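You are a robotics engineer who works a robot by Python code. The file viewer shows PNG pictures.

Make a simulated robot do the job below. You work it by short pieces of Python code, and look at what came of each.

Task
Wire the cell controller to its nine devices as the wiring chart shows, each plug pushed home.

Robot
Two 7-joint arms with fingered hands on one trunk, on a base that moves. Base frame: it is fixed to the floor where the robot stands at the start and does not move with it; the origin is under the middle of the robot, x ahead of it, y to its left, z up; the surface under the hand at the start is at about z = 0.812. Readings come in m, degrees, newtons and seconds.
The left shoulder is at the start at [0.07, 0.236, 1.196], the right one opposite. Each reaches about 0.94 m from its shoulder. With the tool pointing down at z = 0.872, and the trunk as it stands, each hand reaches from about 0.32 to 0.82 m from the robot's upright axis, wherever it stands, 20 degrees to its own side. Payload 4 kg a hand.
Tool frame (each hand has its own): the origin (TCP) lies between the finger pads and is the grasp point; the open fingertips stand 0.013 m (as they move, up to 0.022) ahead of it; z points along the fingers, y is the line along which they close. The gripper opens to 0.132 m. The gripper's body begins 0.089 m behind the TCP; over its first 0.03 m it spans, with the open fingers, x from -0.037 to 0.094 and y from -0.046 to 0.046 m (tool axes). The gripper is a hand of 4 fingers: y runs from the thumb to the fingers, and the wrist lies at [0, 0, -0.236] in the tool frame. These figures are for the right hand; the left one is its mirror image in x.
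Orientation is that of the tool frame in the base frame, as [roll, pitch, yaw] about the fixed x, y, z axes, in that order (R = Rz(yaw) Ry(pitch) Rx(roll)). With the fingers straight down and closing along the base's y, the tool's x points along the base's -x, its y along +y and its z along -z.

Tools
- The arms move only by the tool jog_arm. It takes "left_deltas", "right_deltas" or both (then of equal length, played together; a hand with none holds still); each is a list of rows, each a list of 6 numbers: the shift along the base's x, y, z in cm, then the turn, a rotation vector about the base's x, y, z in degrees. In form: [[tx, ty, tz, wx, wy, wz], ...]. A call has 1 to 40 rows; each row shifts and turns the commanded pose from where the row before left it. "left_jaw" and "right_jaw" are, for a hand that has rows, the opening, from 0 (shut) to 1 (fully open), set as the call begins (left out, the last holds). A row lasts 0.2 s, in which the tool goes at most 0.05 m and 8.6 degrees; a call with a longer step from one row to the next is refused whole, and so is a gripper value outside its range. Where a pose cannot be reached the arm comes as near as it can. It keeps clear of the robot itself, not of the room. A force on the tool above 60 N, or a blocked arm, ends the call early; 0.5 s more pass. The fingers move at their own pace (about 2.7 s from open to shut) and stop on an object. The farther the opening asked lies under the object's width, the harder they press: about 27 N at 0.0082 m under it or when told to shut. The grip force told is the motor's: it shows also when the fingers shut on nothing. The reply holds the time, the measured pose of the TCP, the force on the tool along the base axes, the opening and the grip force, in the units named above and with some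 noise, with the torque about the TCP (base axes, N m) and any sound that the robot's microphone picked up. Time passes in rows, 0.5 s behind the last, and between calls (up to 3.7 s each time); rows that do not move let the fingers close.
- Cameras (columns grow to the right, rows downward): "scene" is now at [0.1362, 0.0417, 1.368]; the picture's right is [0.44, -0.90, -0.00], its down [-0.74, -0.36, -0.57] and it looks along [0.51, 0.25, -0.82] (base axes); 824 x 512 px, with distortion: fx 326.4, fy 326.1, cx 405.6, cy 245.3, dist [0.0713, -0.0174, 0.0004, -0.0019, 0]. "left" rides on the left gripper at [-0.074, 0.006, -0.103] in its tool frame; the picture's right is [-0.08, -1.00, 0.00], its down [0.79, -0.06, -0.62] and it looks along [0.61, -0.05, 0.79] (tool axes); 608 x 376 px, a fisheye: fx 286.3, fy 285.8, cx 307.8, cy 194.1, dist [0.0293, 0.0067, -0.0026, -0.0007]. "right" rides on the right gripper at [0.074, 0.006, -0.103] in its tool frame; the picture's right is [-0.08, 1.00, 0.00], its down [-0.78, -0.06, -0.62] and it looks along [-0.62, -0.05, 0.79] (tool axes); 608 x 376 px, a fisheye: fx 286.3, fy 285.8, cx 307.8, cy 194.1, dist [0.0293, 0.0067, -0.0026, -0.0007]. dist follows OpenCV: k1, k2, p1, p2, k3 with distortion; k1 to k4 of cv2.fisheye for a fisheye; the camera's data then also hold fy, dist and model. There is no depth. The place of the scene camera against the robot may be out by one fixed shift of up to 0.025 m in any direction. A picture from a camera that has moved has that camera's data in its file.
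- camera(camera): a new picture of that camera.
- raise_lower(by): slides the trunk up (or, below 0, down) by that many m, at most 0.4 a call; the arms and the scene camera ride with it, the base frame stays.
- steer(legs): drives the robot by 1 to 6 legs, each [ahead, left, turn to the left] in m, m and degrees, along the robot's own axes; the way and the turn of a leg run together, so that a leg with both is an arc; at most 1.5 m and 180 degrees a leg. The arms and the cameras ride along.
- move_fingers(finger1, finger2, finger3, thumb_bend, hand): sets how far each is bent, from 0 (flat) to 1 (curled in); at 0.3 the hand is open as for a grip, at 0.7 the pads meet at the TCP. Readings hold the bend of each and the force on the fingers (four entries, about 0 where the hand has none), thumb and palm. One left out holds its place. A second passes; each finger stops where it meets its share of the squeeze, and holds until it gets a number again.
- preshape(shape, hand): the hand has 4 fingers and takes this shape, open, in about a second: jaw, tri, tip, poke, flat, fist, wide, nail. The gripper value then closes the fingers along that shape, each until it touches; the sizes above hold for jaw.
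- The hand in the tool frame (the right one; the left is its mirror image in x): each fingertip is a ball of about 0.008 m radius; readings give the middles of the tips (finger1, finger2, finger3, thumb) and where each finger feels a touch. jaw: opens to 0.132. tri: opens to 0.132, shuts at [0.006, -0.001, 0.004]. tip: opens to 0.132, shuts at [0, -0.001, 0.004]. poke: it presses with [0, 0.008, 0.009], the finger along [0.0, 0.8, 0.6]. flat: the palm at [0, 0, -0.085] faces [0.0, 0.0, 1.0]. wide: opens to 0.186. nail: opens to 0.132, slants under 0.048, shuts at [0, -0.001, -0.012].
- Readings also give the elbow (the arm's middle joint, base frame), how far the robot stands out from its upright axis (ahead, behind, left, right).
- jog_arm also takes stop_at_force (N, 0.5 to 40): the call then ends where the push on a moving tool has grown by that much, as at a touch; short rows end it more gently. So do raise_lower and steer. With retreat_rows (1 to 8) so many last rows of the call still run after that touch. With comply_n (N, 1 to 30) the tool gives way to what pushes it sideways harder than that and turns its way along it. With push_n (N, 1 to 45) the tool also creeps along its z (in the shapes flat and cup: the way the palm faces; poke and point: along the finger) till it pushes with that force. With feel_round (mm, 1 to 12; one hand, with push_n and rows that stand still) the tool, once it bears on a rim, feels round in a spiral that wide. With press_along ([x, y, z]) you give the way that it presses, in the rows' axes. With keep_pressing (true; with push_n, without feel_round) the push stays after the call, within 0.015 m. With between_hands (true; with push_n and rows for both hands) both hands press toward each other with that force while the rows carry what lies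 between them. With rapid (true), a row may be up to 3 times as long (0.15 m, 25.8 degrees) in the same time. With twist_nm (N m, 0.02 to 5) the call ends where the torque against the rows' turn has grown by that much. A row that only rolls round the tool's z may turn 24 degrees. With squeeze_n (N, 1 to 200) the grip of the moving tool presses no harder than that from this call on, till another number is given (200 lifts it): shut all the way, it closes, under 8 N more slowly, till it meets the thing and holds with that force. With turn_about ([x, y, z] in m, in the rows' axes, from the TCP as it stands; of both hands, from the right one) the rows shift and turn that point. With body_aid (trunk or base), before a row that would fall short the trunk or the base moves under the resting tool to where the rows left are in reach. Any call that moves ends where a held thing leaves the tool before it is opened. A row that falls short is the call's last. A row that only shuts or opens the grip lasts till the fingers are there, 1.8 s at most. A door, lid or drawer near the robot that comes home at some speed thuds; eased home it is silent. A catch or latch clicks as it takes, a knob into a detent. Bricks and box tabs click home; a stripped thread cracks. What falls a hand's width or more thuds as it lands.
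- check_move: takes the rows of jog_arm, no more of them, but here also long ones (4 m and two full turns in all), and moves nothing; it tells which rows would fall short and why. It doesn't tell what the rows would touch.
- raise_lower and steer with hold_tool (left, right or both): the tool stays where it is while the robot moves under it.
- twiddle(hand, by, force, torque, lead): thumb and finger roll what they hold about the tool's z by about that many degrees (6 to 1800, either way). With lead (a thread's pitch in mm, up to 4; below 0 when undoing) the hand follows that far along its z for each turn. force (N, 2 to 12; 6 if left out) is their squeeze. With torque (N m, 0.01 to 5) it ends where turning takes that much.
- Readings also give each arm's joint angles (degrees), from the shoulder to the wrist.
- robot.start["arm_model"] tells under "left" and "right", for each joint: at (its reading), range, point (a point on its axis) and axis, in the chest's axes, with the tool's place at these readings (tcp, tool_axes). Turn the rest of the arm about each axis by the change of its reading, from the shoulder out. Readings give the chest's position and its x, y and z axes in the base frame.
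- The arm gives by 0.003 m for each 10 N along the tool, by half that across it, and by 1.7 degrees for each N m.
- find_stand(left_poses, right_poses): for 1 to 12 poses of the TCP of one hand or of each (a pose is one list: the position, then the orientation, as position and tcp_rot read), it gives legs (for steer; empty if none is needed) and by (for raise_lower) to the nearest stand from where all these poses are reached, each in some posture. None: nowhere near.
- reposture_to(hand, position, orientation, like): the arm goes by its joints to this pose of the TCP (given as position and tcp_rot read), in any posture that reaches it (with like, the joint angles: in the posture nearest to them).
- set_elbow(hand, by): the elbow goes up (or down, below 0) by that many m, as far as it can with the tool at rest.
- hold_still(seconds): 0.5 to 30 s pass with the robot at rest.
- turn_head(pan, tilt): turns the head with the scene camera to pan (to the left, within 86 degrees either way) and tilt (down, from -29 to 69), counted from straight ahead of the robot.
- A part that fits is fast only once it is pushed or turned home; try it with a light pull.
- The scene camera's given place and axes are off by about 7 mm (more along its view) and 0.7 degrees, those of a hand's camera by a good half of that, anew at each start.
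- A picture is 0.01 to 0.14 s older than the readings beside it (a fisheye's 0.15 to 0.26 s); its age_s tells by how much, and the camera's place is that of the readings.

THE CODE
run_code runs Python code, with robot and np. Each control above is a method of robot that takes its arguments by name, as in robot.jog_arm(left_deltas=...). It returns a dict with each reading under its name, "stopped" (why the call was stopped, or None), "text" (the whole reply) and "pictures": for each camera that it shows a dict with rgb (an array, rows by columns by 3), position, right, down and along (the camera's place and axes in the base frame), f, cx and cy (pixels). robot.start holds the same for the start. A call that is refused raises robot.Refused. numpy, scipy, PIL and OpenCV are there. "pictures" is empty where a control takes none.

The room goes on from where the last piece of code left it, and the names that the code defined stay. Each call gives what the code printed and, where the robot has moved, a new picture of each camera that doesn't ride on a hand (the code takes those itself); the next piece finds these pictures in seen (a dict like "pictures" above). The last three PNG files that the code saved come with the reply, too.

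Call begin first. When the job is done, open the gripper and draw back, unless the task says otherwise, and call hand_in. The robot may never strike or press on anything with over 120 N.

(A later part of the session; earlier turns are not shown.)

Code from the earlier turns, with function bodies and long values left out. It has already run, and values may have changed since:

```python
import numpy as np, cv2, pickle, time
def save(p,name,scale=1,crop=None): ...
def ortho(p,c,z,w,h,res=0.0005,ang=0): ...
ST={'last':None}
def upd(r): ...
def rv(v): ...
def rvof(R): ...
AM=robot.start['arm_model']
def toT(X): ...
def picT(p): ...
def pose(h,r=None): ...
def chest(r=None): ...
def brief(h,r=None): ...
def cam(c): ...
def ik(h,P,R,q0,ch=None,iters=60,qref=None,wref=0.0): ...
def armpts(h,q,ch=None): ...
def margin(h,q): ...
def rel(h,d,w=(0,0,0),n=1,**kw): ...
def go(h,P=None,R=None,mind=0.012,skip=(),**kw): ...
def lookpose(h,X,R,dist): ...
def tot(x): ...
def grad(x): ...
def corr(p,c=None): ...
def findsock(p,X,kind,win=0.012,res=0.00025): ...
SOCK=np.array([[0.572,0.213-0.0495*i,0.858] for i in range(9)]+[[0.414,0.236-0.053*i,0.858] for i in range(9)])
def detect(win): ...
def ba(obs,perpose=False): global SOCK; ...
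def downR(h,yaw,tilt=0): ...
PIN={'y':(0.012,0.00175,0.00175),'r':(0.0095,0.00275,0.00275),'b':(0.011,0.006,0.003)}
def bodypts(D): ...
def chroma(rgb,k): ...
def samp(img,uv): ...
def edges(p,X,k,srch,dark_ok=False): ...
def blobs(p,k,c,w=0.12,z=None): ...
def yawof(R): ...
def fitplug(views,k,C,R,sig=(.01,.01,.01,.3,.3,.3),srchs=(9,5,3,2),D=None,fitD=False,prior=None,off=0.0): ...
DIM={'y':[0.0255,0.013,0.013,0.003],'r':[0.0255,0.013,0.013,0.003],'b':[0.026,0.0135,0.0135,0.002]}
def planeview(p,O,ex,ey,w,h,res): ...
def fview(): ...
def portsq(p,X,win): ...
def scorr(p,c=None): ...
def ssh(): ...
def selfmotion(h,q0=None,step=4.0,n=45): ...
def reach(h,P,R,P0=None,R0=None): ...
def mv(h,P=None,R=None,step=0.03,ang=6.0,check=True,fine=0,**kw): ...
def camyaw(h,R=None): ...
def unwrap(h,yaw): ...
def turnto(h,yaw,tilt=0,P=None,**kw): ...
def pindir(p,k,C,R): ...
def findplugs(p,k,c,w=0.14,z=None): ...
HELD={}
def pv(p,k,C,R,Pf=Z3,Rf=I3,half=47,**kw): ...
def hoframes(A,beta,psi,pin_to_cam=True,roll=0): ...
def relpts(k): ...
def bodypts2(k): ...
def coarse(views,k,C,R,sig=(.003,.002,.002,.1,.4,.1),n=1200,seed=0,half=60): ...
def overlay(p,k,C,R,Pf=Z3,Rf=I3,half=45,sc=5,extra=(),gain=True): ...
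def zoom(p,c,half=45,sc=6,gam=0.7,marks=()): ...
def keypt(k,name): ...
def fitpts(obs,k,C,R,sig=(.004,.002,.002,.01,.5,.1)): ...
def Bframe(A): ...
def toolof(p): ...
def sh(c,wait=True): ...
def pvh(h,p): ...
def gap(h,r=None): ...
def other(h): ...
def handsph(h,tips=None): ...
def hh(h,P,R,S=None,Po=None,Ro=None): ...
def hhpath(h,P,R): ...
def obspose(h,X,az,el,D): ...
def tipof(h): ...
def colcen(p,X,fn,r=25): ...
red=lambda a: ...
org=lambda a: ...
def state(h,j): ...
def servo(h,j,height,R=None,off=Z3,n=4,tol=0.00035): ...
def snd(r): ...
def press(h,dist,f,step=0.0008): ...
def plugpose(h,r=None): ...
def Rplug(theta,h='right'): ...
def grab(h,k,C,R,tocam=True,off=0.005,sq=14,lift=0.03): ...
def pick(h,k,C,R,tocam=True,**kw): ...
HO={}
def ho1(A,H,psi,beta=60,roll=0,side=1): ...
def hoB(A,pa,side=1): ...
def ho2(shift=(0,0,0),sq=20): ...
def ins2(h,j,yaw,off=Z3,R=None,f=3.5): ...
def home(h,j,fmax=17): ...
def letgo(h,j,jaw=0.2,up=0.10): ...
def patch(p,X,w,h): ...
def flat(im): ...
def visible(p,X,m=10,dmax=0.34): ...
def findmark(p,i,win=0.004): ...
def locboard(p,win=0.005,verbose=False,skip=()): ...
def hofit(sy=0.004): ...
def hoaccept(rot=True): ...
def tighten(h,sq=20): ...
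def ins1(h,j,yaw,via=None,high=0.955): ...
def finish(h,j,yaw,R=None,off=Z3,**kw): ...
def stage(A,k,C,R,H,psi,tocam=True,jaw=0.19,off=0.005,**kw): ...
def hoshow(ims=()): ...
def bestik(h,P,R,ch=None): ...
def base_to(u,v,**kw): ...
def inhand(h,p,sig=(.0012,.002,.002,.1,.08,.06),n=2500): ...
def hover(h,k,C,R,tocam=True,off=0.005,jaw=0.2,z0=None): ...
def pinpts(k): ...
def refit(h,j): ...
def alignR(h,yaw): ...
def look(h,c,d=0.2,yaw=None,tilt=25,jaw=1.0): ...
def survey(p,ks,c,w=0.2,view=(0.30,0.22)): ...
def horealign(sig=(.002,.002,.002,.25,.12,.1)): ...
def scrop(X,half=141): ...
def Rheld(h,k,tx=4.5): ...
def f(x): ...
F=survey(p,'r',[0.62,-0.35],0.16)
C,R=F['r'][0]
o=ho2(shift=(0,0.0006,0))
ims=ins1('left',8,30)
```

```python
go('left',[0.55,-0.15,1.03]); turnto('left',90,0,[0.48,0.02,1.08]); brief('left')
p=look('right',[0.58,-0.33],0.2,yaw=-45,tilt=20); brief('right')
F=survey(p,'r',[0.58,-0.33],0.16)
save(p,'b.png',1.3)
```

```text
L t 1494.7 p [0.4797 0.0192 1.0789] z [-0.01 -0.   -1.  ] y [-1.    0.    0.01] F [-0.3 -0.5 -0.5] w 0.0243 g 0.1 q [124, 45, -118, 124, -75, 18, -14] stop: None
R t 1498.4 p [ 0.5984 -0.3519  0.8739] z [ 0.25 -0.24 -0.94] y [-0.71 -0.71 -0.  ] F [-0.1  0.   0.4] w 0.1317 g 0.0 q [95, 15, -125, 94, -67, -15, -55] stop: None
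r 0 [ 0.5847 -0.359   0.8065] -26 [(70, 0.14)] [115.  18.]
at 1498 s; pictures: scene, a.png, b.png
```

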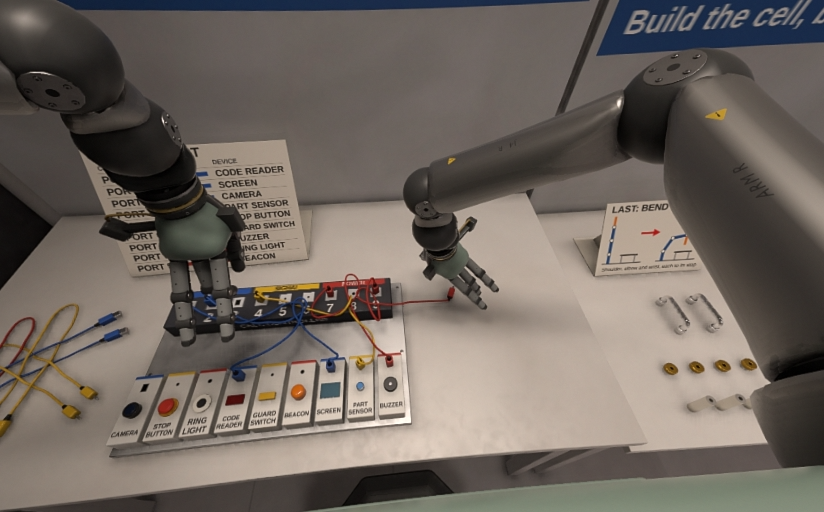

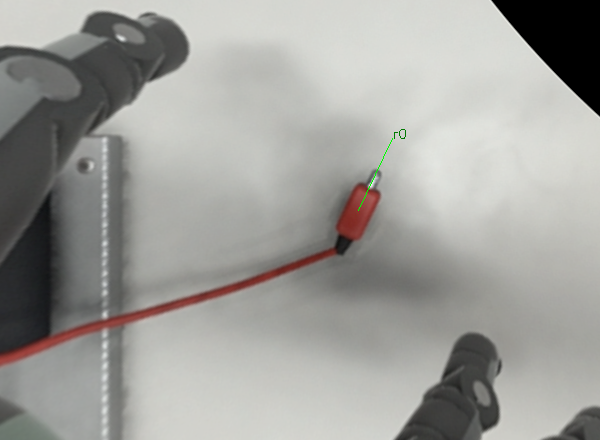

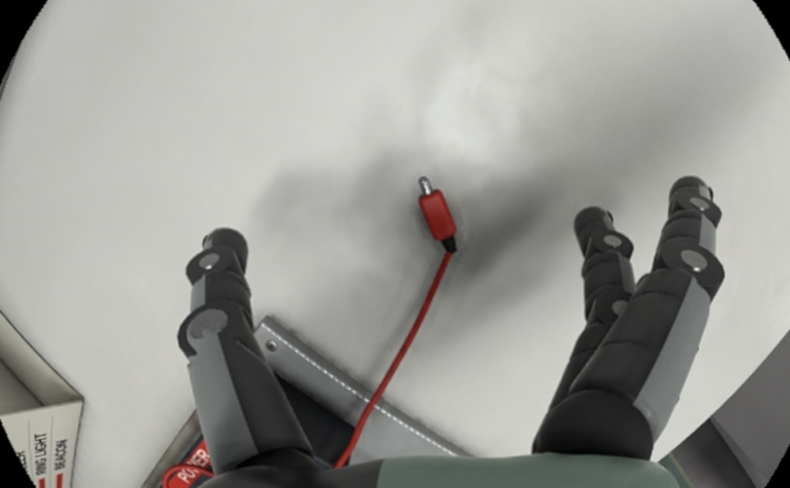

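```python
C,R=F['r'][0]
stage('right','r',C,R,[0.53,-0.25,0.98],-45,tocam=True,jaw=0.18)
brief('left'); brief('right')
```

```text
hover [ 0.5846 -0.3601  0.8065] -26.1 moved [-0.0001 -0.0011 -0.    ]
touch z 0.8142 xy err [ 0.0002 -0.0006] [0.1, 0.0, 0.1, 0.1, 0.1, 0.1]
grip 0.0256 [0.0, 11.3, 0.1, 0.1, 11.4, 0.0]
in hand [-0.0049 -0.0003  0.0062] [1.   0.03 0.03] [ 0.03  0.02 -1.  ] 
A holds [-0.0056 -0.0003  0.0061] [1.   0.01 0.07] 
B at [ -2.2  -0.4 -23.7]
B sees shift [-0.   0.2 -0.2] turn [3.4 0.8 2.5]
L t 1527.8 p [ 0.5071 -0.2256  0.9978] z [ 0.58 -0.59 -0.56] y [-0.38  0.41 -0.83] F [-0.  -0.1  0.2] w 0.032 g 0.0 q [83, 42, -118, 133, -2, -48, -93] stop: None
R t 1527.8 p [ 0.5295 -0.2517  0.9812] z [-0.35  0.36 -0.87] y [-0.71 -0.71 -0.  ] F [-0.5  0.2  0.2] w 0.1014 g 12.5 q [95, 27, -107, 88, -65, 34, -70] stop: None
at 1528 s; pictures: scene, a.png
```

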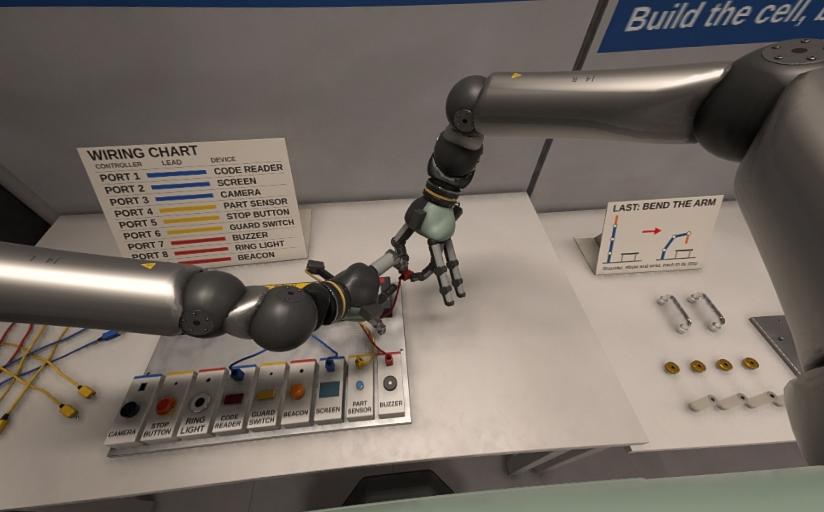

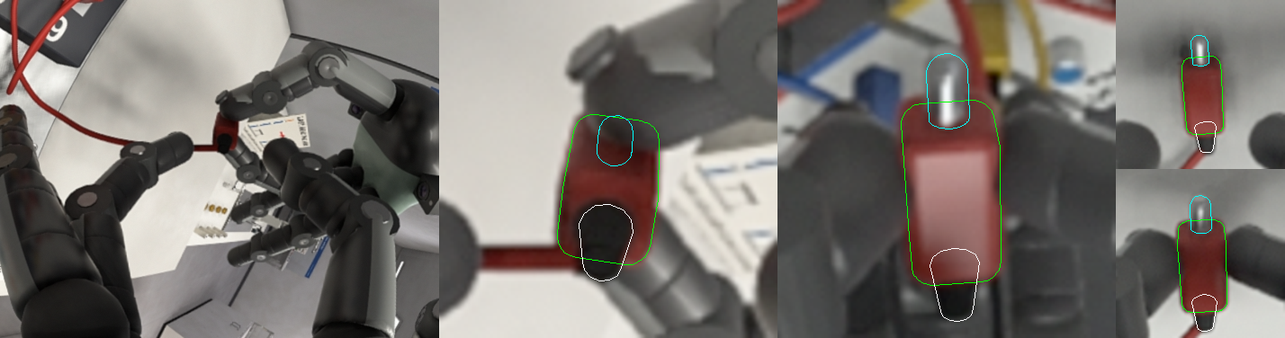

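```python
src='''
def hosweep(dx=0.007,dz=0.015):
    A=HO['A']; B=other(A); RB=HO['RB']; s=-1 if B=='left' else 1
    for d,n in (([s*dx,0,0],2),([0,0,dz],5),([-s*dx,0,0],3)):
        r=rel(B,RB@np.array(d,float),n=n,stop_at_force=2.5)
        if r['stopped']: print('stopped',d,r[B+'_finger forces']); break
    pb=sh(B); pa=sh(A); k,Ct,Rt=HELD[A]; P,R=pa['tool']; HO.update(pb=pb,pa=pa,C=P+R@Ct,Rp=R@Rt)
    print('B at',(RB.T@(pb['tool'][0]-(HO['C']-RB@[0,0,0.0085]))*1000).round(1)); hoshow()
'''
open('lib31.py','w').write(src); exec(src)
hosweep()
```

```text
B at [ -2.3  -1.3 -10.1]
B sees shift [ 0.4  0.4 -0.4] turn [ 3.7 -1.3  0.1]
at 1533 s; pictures: scene, a.png
```

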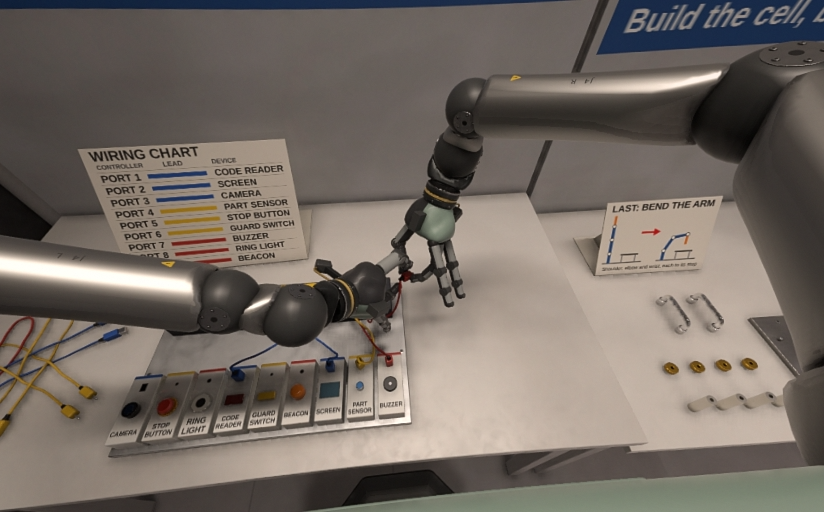

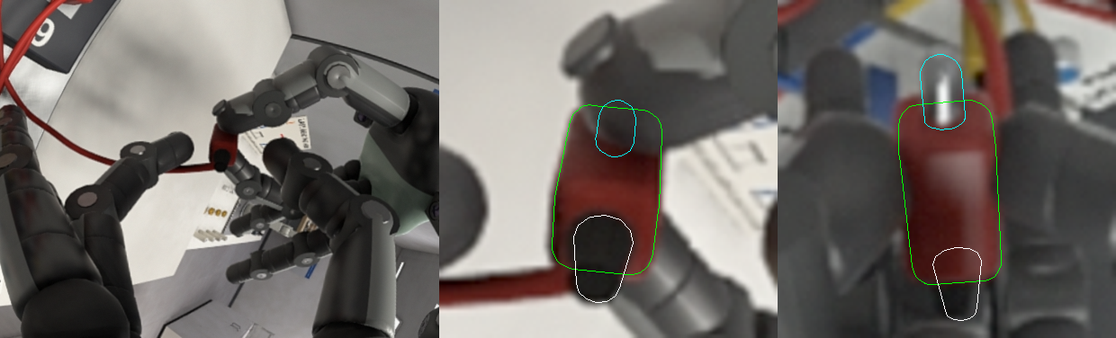

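```python
o=ho2(shift=(0,0.0003,0))
go('right',[0.62,-0.45,1.05])
ims=ins1('left',14,180,via=[[0.46,-0.17,0.98]])
save(np.hstack([ims[0],o[0]]),'a.png',1.0); brief('left')
```

```text
B grip 0.0244 [0.1, 19.0, 0.0, 0.0, 19.6, 0.1] [None, [0.0001, 0.0077, 0.0051], None, [0.0001, -0.0061, 0.0042]] [ 0.4 -0.2  0. ]
B holds [ 0.     -0.001   0.0078] [-0.001 -0.106  0.994] [0.06 0.99 0.11] 
holds [-0.     -0.0008  0.0081] [-0.028 -0.094  0.995] [0.029 0.995 0.095] board 6
F [-0.3  0.2 -0.3]
L t 1571.5 p [ 0.4127 -0.0405  0.8931] z [ 0.    0.01 -1.  ] y [ 0.   -1.   -0.01] F [-0.3  0.2 -0.3] w 0.1061 g 20.3 q [97, 34, -120, 127, -66, -11, 89] stop: None
at 1571 s; pictures: scene, a.png
```

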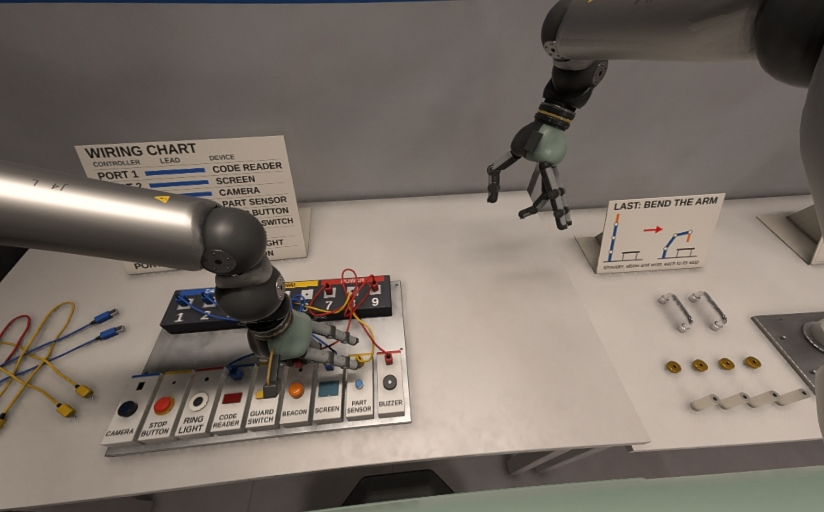

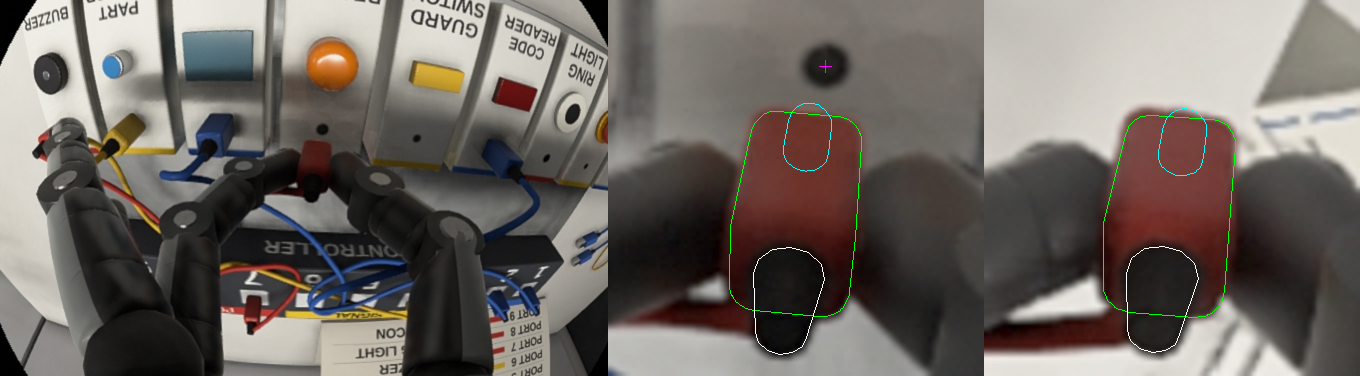

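```python
finish('left',14,180,jaw=0.19); brief('left')
```

```text
servo [ 0.81 -2.42 13.73] 6.0 6
 servo [0.43 0.2  2.3 ] 0.3 4
 servo [0.28 0.46 2.77] 0.0 4
 servo [-0.72 -0.34  3.05] 0.0 4
 press 6.5 mm F [-0.3  0.6  3.1]  []
 tip [-0.1  0.  -3.1] [-0.   1.3  3. ] 5
  probe [-0.2  0.  -4.5] [-0.6  0.9  4.9]
   [-0.1 -0.1 -6.1] [-0.5  1.3  8.7] []
   [-0.1 -0.3 -9.1] [-0.2  1.7  8.7] []
   [  0.2  -0.2 -11.2] [ 0.2  2.4 10.7] ['heard: snap']
   [  0.3   0.  -11.7] [ 1.6  3.2 14.7] []
released [] None
L t 1593.5 p [ 0.4102 -0.0346  0.9676] z [ 0.02 -0.09 -1.  ] y [-0.   -1.    0.09] F [ 0.2 -0.1 -0.1] w 0.0252 g 0.0 q [104, 44, -115, 136, -67, -5, 88] stop: None
at 1593 s; pictures: scene, a.png
```

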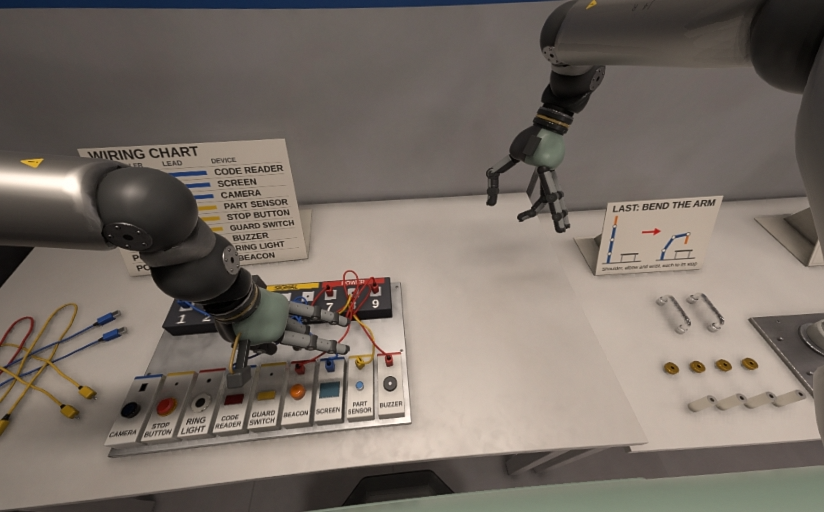

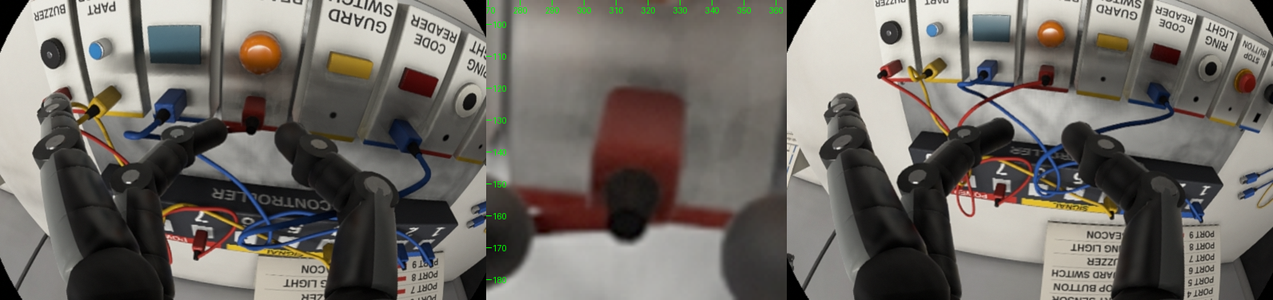

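```python
go('left',[0.45,-0.03,1.02])
R=downR('left',180,15); ims=[]
for v in (-0.08,0.06):
    go('left',lookpose('left',[0.56,v,0.86],R,0.24),R,jaw=1.0); p=sh('left'); ims.append(p); brief('left')
VC=ims
save(np.vstack([zoom(q,[0.56,v,0.86],130,3) for q,v in zip(ims,(-0.08,0.06))]),'a.png',0.9)
save(scrop([0.53,-0.02,0.87],110),'b.png') if True else None
```

```text
L t 1596.8 p [ 0.5115 -0.0864  0.9615] z [-0.26 -0.   -0.97] y [ 0. -1.  0.] F [-0.2  0.1 -0. ] w 0.1311 g 0.0 q [101, 21, -115, 95, -72, 22, 72] stop: None
L t 1599.0 p [0.5112 0.0542 0.9615] z [-0.26  0.   -0.97] y [-0. -1. -0.] F [-0.  -0.2 -0.4] w 0.1311 g 0.1 q [105, 38, -122, 99, -74, 21, 57] stop: None
at 1599 s; pictures: scene, a.png, b.png
```

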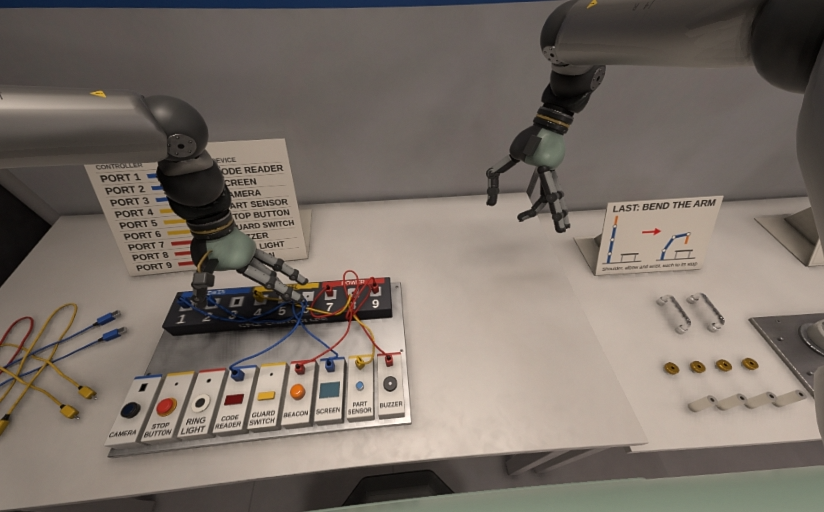

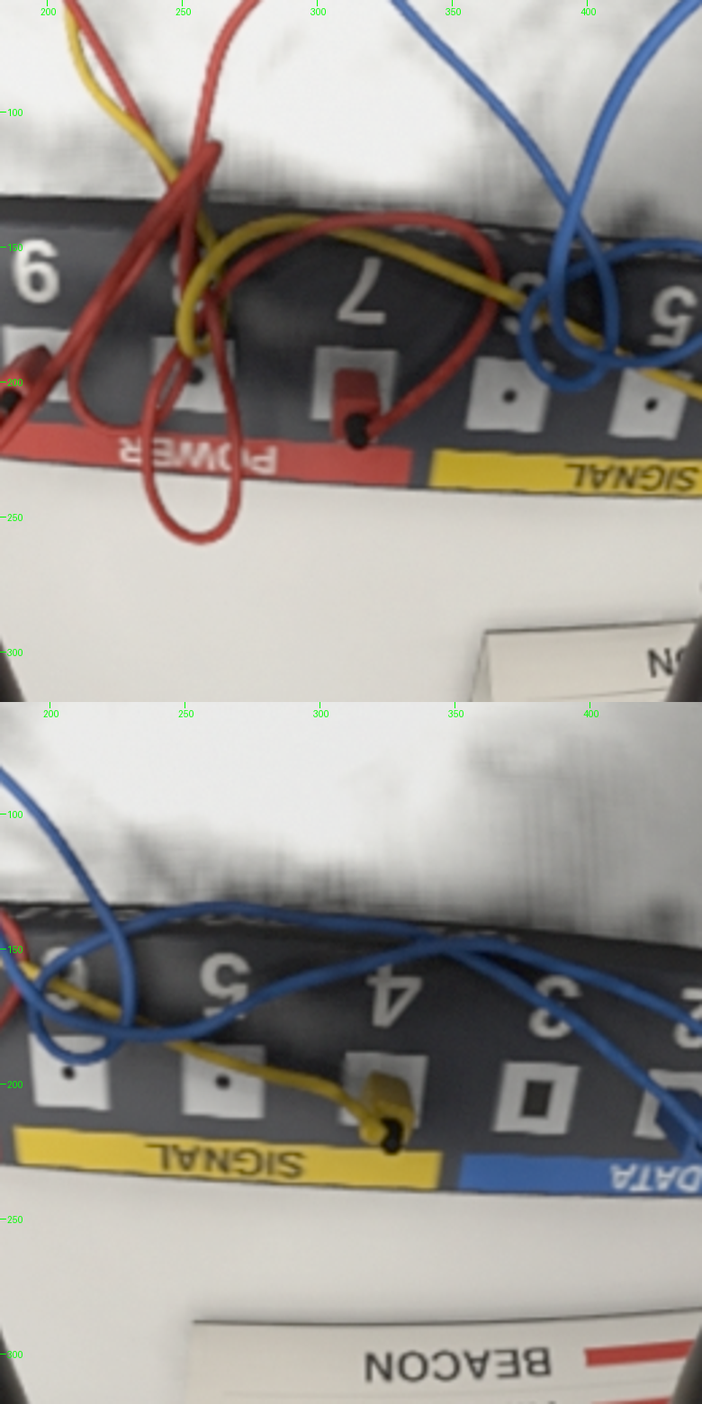

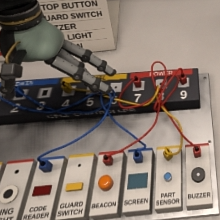

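```python
go('left',[0.46,0.0,1.08],downR('left',135)); turnto('left',45,0,[0.48,0.03,1.10],jaw=0.3); brief('left')
turnto('right',-90,0,[0.48,-0.43,1.10]); brief('right')
r=ST['last']; print([ (k,r[k]) for k in r if 'stands' in k or 'elbow' in k])
```

```text
L t 1604.9 p [0.4803 0.0297 1.1003] z [-0.01 -0.   -1.  ] y [-0.71  0.71  0.  ] F [-0.4  0.3  0.4] w 0.0398 g 0.0 q [134, 44, -126, 124, -70, 23, -60] stop: None
R t 1607.3 p [ 0.4796 -0.4312  1.0982] z [-0.   -0.01 -1.  ] y [-1.    0.01  0.  ] F [ 0.4 -0.9 -0.6] w 0.0488 g 0.1 q [131, 46, -123, 125, -73, 21, -15] stop: None
[('left_elbow', [0.1966, 0.3583, 1.4894]), ('right_elbow', [0.5431, -0.4967, 1.473]), ('stands out', [0.517, 0.288, 0.537, 0.546])]
at 1607 s; pictures: scene
```

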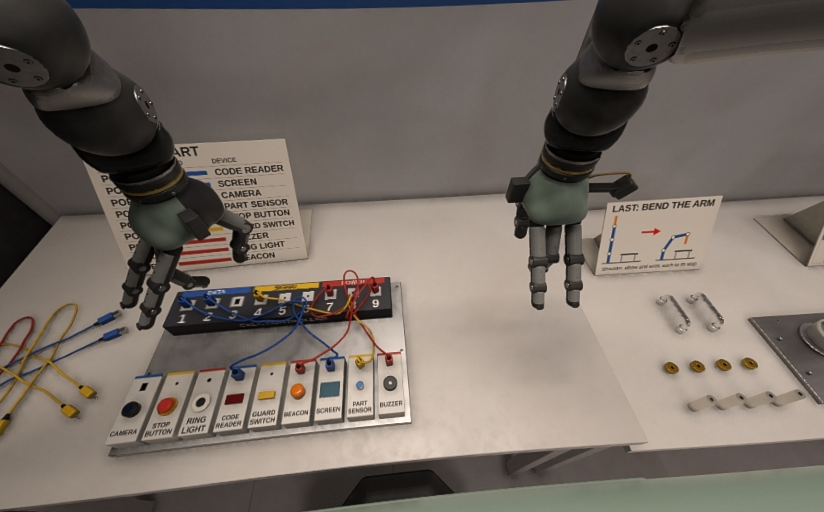

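```python
base_to(0.04,0.03)
r=upd(robot.turn_head(pan=55,tilt=30)); p1=cam('scene'); save(p1,'a.png',1.2)
r=upd(robot.turn_head(pan=35,tilt=50))
for h,q in (('right',[96,18,-125,89,-66,-11,-63]),('right',[106,23,-127,92,-44,41,-60]),('right',[95,27,-107,88,-65,34,-70]),('left',[97,34,-120,127,-66,-11,89]),('left',[85,38,-122,132,2,-51,-91])):
    A=armpts(h,q)-chest()[0]*[0,1,0]; print(h,A[[2,3,4,7]].round(2).tolist())
print(toT(r['left_elbow']),armpts('left',r['left_joint angles'])[3])
```

```text
base [0.04  0.033 1.317] [0.0212, 0.0453, 22.3] None []
right [[0.21, -0.27, 1.33], [0.45, -0.32, 1.33], [0.57, -0.11, 1.19], [0.62, -0.18, 0.89]]
right [[0.2, -0.28, 1.34], [0.43, -0.35, 1.39], [0.58, -0.15, 1.26], [0.52, -0.05, 0.98]]
right [[0.2, -0.28, 1.32], [0.43, -0.37, 1.34], [0.59, -0.15, 1.27], [0.52, -0.05, 0.99]]
left [[0.19, 0.29, 1.33], [0.41, 0.41, 1.34], [0.42, 0.15, 1.22], [0.41, 0.16, 0.9]]
left [[0.19, 0.3, 1.31], [0.39, 0.43, 1.28], [0.37, 0.17, 1.16], [0.5, -0.03, 1.0]]
[0.312  0.4868 1.4884] [0.3117 0.4877 1.4886]
at 1612 s; pictures: scene, a.png
```

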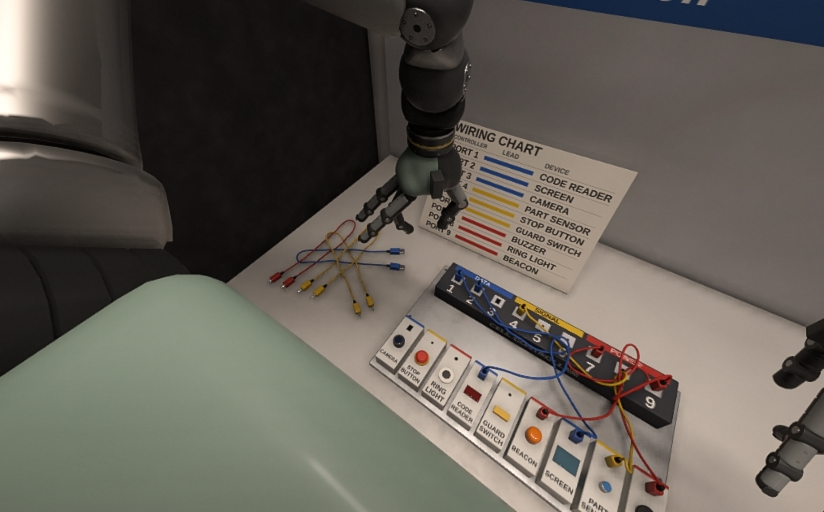

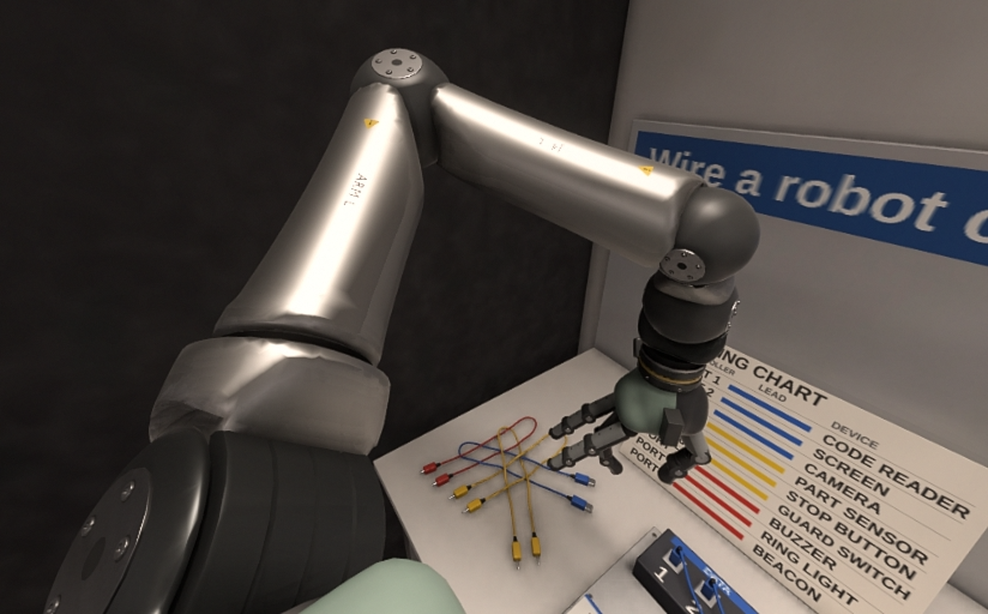

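```python
src='''
def elbowv(h='left'):
    A=armpts(h,ST['last'][h+'_joint angles']); return A[2:7,1].max()
def predarm(h,P,R,ch=None):
    P0,R0=pose(h); w=rvof(R@R0.T); q=np.array(ST['last'][h+'_joint angles'],float); n=int(max(np.linalg.norm(P-P0)/0.04,np.linalg.norm(w)/10))+1; m=[]
    for t in np.linspace(0,1,n+1)[1:]:
        q,e=ik(h,P0+(P-P0)*t,rv(w*t)@R0,q,ch,20); m.append(armpts(h,q,ch)[2:7,1].max())
    return max(m),q
_go0=globals().get('_go0',go)
def go(h,P=None,R=None,**kw):
    P0,R0=pose(h); P=P0 if P is None else np.array(P,float); R=R0 if R is None else R
    if h=='left':
        m,q=predarm(h,P,R)
        if m>0.655 and m>elbowv()+0.002: raise RuntimeError('elbow near wall %.3f'%m)
    r=_go0(h,P,R,**kw)
    if h=='left' and elbowv()>0.64: print('ELBOW at',elbowv().round(3))
    return r
'''
open('lib32.py','w').write(src); exec(src)
turnto('left',0,0,[0.46,0.36,1.05]); brief('left'); print(elbowv())
R=downR('left',0,25); go('left',lookpose('left',[0.47,0.50,0.805],R,0.27),R,jaw=1.0); brief('left'); print(elbowv())
pA=sh('left'); save(pA,'a.png',2.0)
im,f=ortho(pA,[0.48,0.50],0.803,0.36,0.40,0.0004); save(im,'b.png')
```

```text
L t 1614.7 p [0.4586 0.3599 1.0488] z [-0. -0. -1.] y [-0.  1. -0.] F [ 0.5 -0.9  0.6] w 0.0398 g 0.1 q [134, 59, -135, 125, -73, 13, -121] stop: None
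0.5548570401783761
L t 1616.9 p [0.5072 0.5087 0.9437] z [ 0.42  0.01 -0.91] y [0.01 1.   0.01] F [-0.2 -0.2 -1. ] w 0.1316 g 0.0 q [113, 92, -130, 116, -51, -17, -163] stop: None
0.6135285594029312
at 1617 s; pictures: scene, a.png, b.png
```

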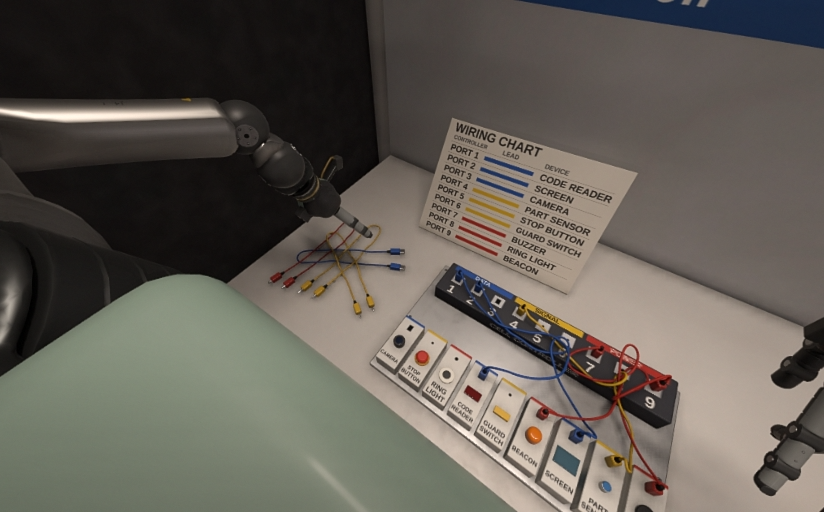

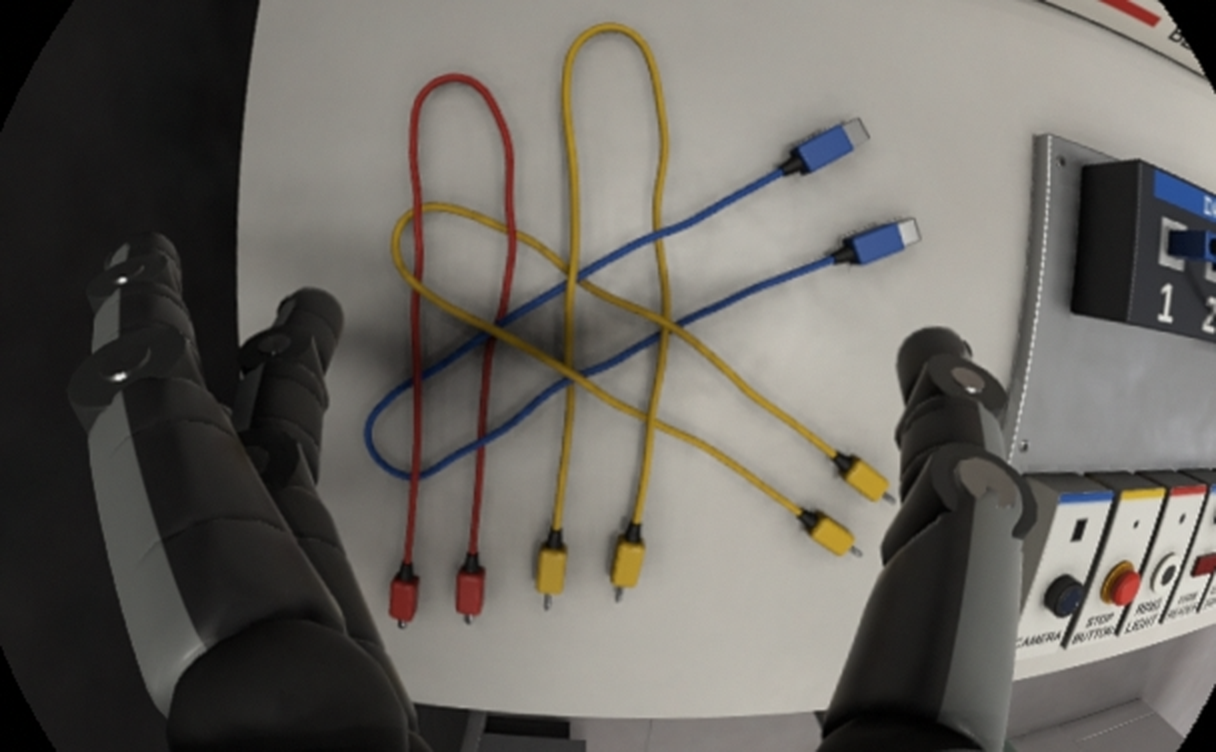

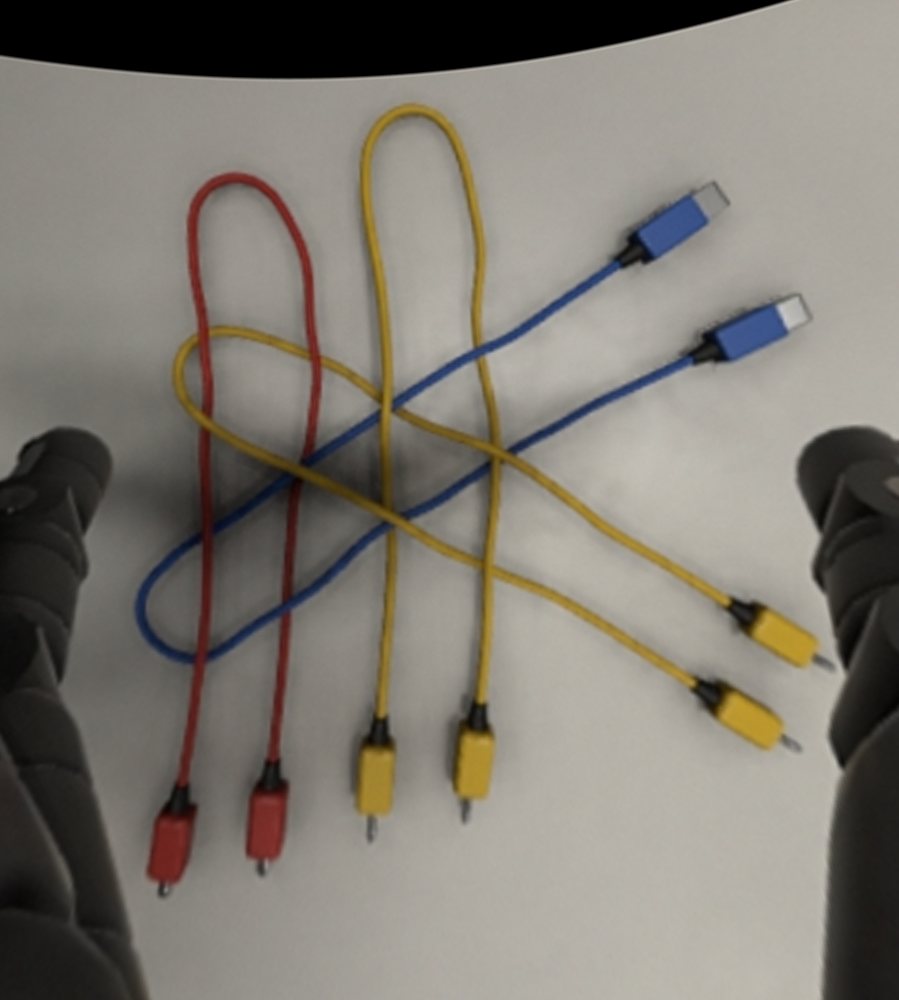

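```python
F=survey(pA,'byr',[0.47,0.48],0.36,view=(0.36,0.40))
C0,RC0=chest()
qa=np.array([106,23,-127,92,-44,41,-60.]); qb=np.array([85,38,-122,132,2,-51,-91.])
for bv in (0.05,0.10,0.15):
  for H in ([0.50,0.25,0.98],[0.52,0.30,0.98],[0.50,0.35,0.97]):
    for psi in (45,65):
        ch=(np.array([0.04,bv,C0[2]]),RC0); d,RA,RB=hoframes('left',60,psi,True,0)
        q1,e1=ik('left',H,RA,qa,ch); q2,e2=ik('right',H,RB,qb,ch); q3,e3=ik('right',np.array(H)+RB@[0.05,0,-0.07],RB,q2,ch)
        print(bv,H,psi,'A',q1.round().astype(int).tolist(),round(e1,3),'elbow',armpts('left',q1,ch)[2:7,1].max().round(2),'B',q2.round().astype(int).tolist(),round(e2,3),round(e3,3),margin('right',q2).min().round())
print(AM['left']['range'])
```

```text
b 0 [0.5869 0.4148 0.8065] -56 [(58, 0.12)] [139.  28.]
b 1 [0.5457 0.3846 0.8064] -66 [(60, 0.08)] [184.  34.]
y 0 [0.4275 0.3704 0.8064] -123 [(68, 0.18)] [132.  31.]
y 1 [0.3955 0.3842 0.8065] -120 [(68, 0.13)] [130.  33.]
y 2 [0.3782 0.491  0.8065] 174 [(69, 0.13)] [109.  32.]
y 3 [0.3725 0.5292 0.8065] 175 [(69, 0.22)] [112.  26.]
r 0 [0.3558 0.5725 0.8064] 175 [(64, 0.11)] [98. 25.]
r 1 [0.3465 0.6098 0.8065] 172 [(64, 0.14)] [97. 23.]
0.05 [0.5, 0.25, 0.98] 45 A [113, 38, -138, 97, -47, 43, -75] 0.0 elbow 0.48 B [76, 11, -114, 113, -1, -59, -85] 0.0 0.0 31.0
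0.05 [0.5, 0.25, 0.98] 65 A [111, 49, -132, 104, -46, 33, -58] 0.0 elbow 0.53 B [82, 17, -118, 111, 1, -32, -93] 0.0 0.0 29.0
0.05 [0.52, 0.3, 0.98] 45 A [114, 38, -143, 91, -48, 48, -83] 0.0 elbow 0.48 B [76, 3, -111, 103, -9, -56, -78] 0.0 0.0 26.0
0.05 [0.52, 0.3, 0.98] 65 A [113, 50, -136, 97, -48, 39, -65] 0.0 elbow 0.54 B [81, 9, -115, 101, -3, -30, -89] 0.0 0.0 32.0
0.05 [0.5, 0.35, 0.97] 45 A [115, 43, -147, 91, -51, 48, -90] 0.0 elbow 0.51 B [73, -5, -110, 96, -10, -58, -77] 0.0 0.0 18.0
0.05 [0.5, 0.35, 0.97] 65 A [115, 55, -141, 97, -50, 40, -72] 0.0 elbow 0.56 B [78, 1, -114, 96, -4, -33, -88] 0.0 0.0 24.0
0.1 [0.5, 0.25, 0.98] 45 A [111, 34, -134, 98, -46, 41, -69] 0.0 elbow 0.51 B [77, 19, -118, 119, 7, -58, -92] 0.0 0.0 25.0
0.1 [0.5, 0.25, 0.98] 65 A [108, 45, -128, 106, -44, 30, -51] 0.0 elbow 0.56 B [83, 25, -120, 116, 4, -30, -97] 0.0 0.0 27.0
0.1 [0.52, 0.3, 0.98] 45 A [112, 35, -139, 93, -47, 46, -77] 0.0 elbow 0.52 B [77, 11, -114, 111, -3, -56, -83] 0.0 0.0 33.0
0.1 [0.52, 0.3, 0.98] 65 A [110, 46, -132, 100, -46, 36, -58] 0.0 elbow 0.57 B [82, 17, -117, 108, 0, -29, -92] 0.0 0.0 30.0
0.1 [0.5, 0.35, 0.97] 45 A [114, 41, -143, 95, -48, 45, -82] 0.0 elbow 0.55 B [74, 3, -112, 105, -5, -59, -81] 0.0 0.0 26.0
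0.1 [0.5, 0.35, 0.97] 65 A [113, 52, -137, 101, -47, 36, -65] 0.0 elbow 0.6 B [80, 9, -116, 103, -1, -33, -91] 0.0 0.0 31.0
0.15 [0.5, 0.25, 0.98] 45 A [108, 29, -130, 98, -45, 39, -63] 0.0 elbow 0.53 B [78, 27, -122, 125, 15, -55, -100] 0.0 0.0 19.0
0.15 [0.5, 0.25, 0.98] 65 A [105, 39, -124, 106, -43, 28, -45] 0.0 elbow 0.59 B [85, 33, -124, 120, 7, -26, -101] 0.0 0.0 23.0
0.15 [0.52, 0.3, 0.98] 45 A [110, 31, -134, 93, -46, 44, -70] 0.0 elbow 0.55 B [79, 19, -117, 117, 4, -55, -89] 0.0 0.0 27.0
0.15 [0.52, 0.3, 0.98] 65 A [108, 42, -128, 101, -44, 33, -52] 0.0 elbow 0.6 B [83, 24, -120, 113, 3, -27, -96] 0.0 0.0 27.0
0.15 [0.5, 0.35, 0.97] 45 A [112, 37, -138, 97, -46, 43, -76] 0.0 elbow 0.58 B [75, 11, -116, 112, 2, -59, -87] 0.0 0.0 31.0
0.15 [0.5, 0.35, 0.97] 65 A [110, 49, -132, 104, -45, 33, -58] 0.0 elbow 0.63 B [81, 16, -118, 110, 2, -32, -94] 0.0 0.0 29.0
[[-66.0, 170.0], [-23.0, 147.0], [-147.0, 147.0], [2.0, 144.0], [-84.0, 84.0], [-115.0, 115.0], [-172.0, 172.0]]
at 1617 s; pictures: a.png
```

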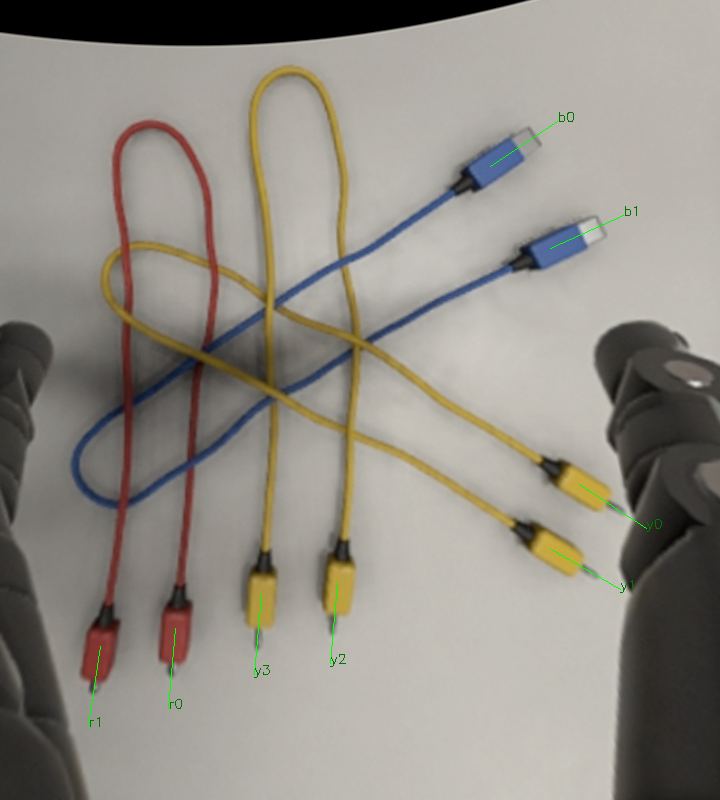

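```python
turnto('left',100,0,[0.54,0.28,1.02],jaw=0.2); brief('left'); print(elbowv())
go('right',[0.50,-0.12,1.10],downR('right',-45),jaw=0.25); brief('right')
base_to(0.04,0.14); print(elbowv()); brief('left'); brief('right')
upd(robot.turn_head(pan=18,tilt=52))
H=np.array([0.52,0.31,0.98])
tipsA=np.array([[-0.023,0.10,-0.02],[0,0.013,0.005],[0.023,0.10,-0.02],[0,-0.013,0.004]]); tipsB=np.array([[0.023,0.10,-0.02],[0,0.028,0.005],[-0.023,0.10,-0.02],[0,-0.028,0.004]])
print(ST['last']['left_fingertips'],ST['last']['right_fingertips'])
SA=handsph('left',tipsA); SB=handsph('right',tipsB)
for tc in (True,False):
    d,RA,RB=hoframes('left',60,45,tc,0)
    X=SA[:,:3]@RA.T+H; out=[]
    for o in ([0,0,-0.0135],[0.035,0,-0.035],[0.05,0,-0.083]):
        Y=SB[:,:3]@RB.T+H+RB@np.array(o); D=np.linalg.norm(X[:,None]-Y[None],axis=2)-SA[:,3:4]-SB[:,3]
        out.append((D.min().round(3),D[24:].min().round(3),D[:,24:].min().round(3)))
    q0=qa.copy(); q0[6]+=0 if tc else 180
    q1,e1=ik('left',H,RA,q0); print(tc,out,q1.round(),e1)
q,e=ik('right',SOCK[9]+[0,0,0.02],downR('right',180),[97,34,-120,127,-66,-11,89]); print(q.round(),e)
```

```text
L t 1621.6 p [0.5406 0.2786 1.0213] z [-0.  0. -1.] y [-0.98 -0.18  0.  ] F [ 0.2 -0.7 -0.6] w 0.0263 g 0.1 q [111, 44, -117, 109, -74, 10, -17] stop: None
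0.48774698964572755
R t 1624.6 p [ 0.5008 -0.1197  1.1023] z [-0. -0. -1.] y [-0.71 -0.71  0.  ] F [ 0.4  0.6 -0.6] w 0.0316 g 0.1 q [128, 32, -120, 118, -68, 24, -52] stop: None
base [0.04  0.142 1.318] [-0.0169, 0.1482, 21.8] None []
0.5980562688088402
L t 1626.4 p [0.5399 0.3898 1.0197] z [-0.01  0.   -1.  ] y [-0.98 -0.18  0.01] F [-0.3  0.4 -0.3] w 0.0263 g 0.1 q [112, 44, -117, 109, -74, 11, -18] stop: None
R t 1626.4 p [ 0.5005 -0.0089  1.1005] z [-0.  0. -1.] y [-0.71 -0.71  0.  ] F [ 0.   0.3 -0.6] w 0.0316 g 0.0 q [128, 32, -120, 118, -68, 24, -52] stop: None
[[-0.0229, 0.1016, -0.0105], [0.0002, 0.0202, 0.0055], [0.0229, 0.1033, -0.0128], [-0.0004, -0.0227, 0.0035]] [[0.0226, 0.1029, -0.012], [0.0, 0.0244, 0.0051], [-0.0228, 0.1018, -0.0118], [0.0006, -0.0259, 0.004]]
True [(np.float64(0.011), np.float64(0.012), np.float64(0.015)), (np.float64(0.014), np.float64(0.014), np.float64(0.014)), (np.float64(0.06), np.float64(0.06), np.float64(0.06))] [ 111.   33. -136.   93.  -46.   45.  -73.] 1.7887078290950414e-06
False [(np.float64(0.011), np.float64(0.012), np.float64(0.015)), (np.float64(0.014), np.float64(0.024), np.float64(0.014)), (np.float64(0.047), np.float64(0.047), np.float64(0.047))] [ 111.   33. -136.   93.  -46.   45.  107.] 1.7981383458234347e-06
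[  88.   -9. -113.   93.  -68.   -4.  102.] 1.022041371442652e-05
at 1628 s; pictures: scene
```

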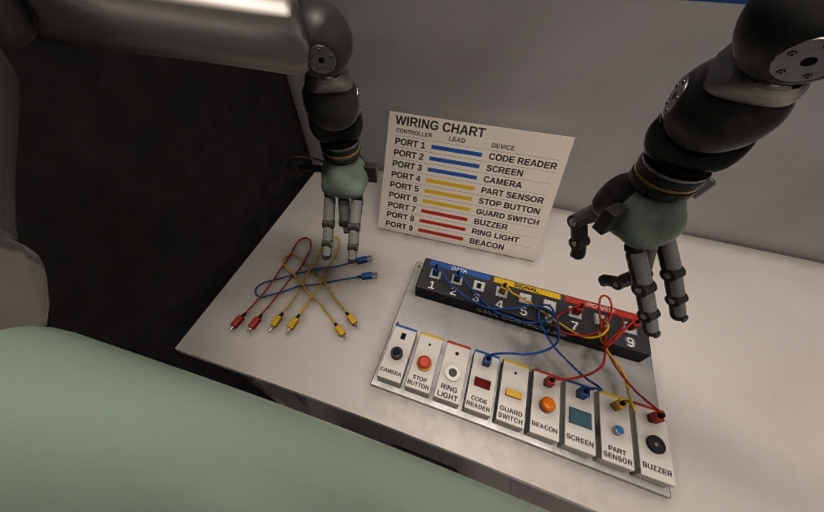

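```python
print(DIM,PIN)
C,R=F['b'][1]
C,R,p1=hover('left','b',C,R,False,jaw=0.19); brief('left'); print(elbowv())
save(pv(p1,'b',C,R),'a.png')
```

```text
{'y': [0.0255, 0.013, 0.013, 0.003], 'r': [0.0255, 0.013, 0.013, 0.003], 'b': [0.0256, 0.0135, 0.013, 0.001]} {'y': (0.014, 0.00175, 0.00175), 'r': (0.0095, 0.00275, 0.00275), 'b': (0.012, 0.0059, 0.00375)}
hover [0.5459 0.3866 0.8064] -64.3 moved [0.0002 0.002  0.    ]
L t 1631.3 p [0.549  0.3798 0.8487] z [-0. -0. -1.] y [-0.91 -0.42  0.  ] F [-0.1  0.3 -0.1] w 0.0246 g 0.0 q [91, 38, -121, 96, -60, -2, -9] stop: None
0.569507774351357
at 1631 s; pictures: scene, a.png
```

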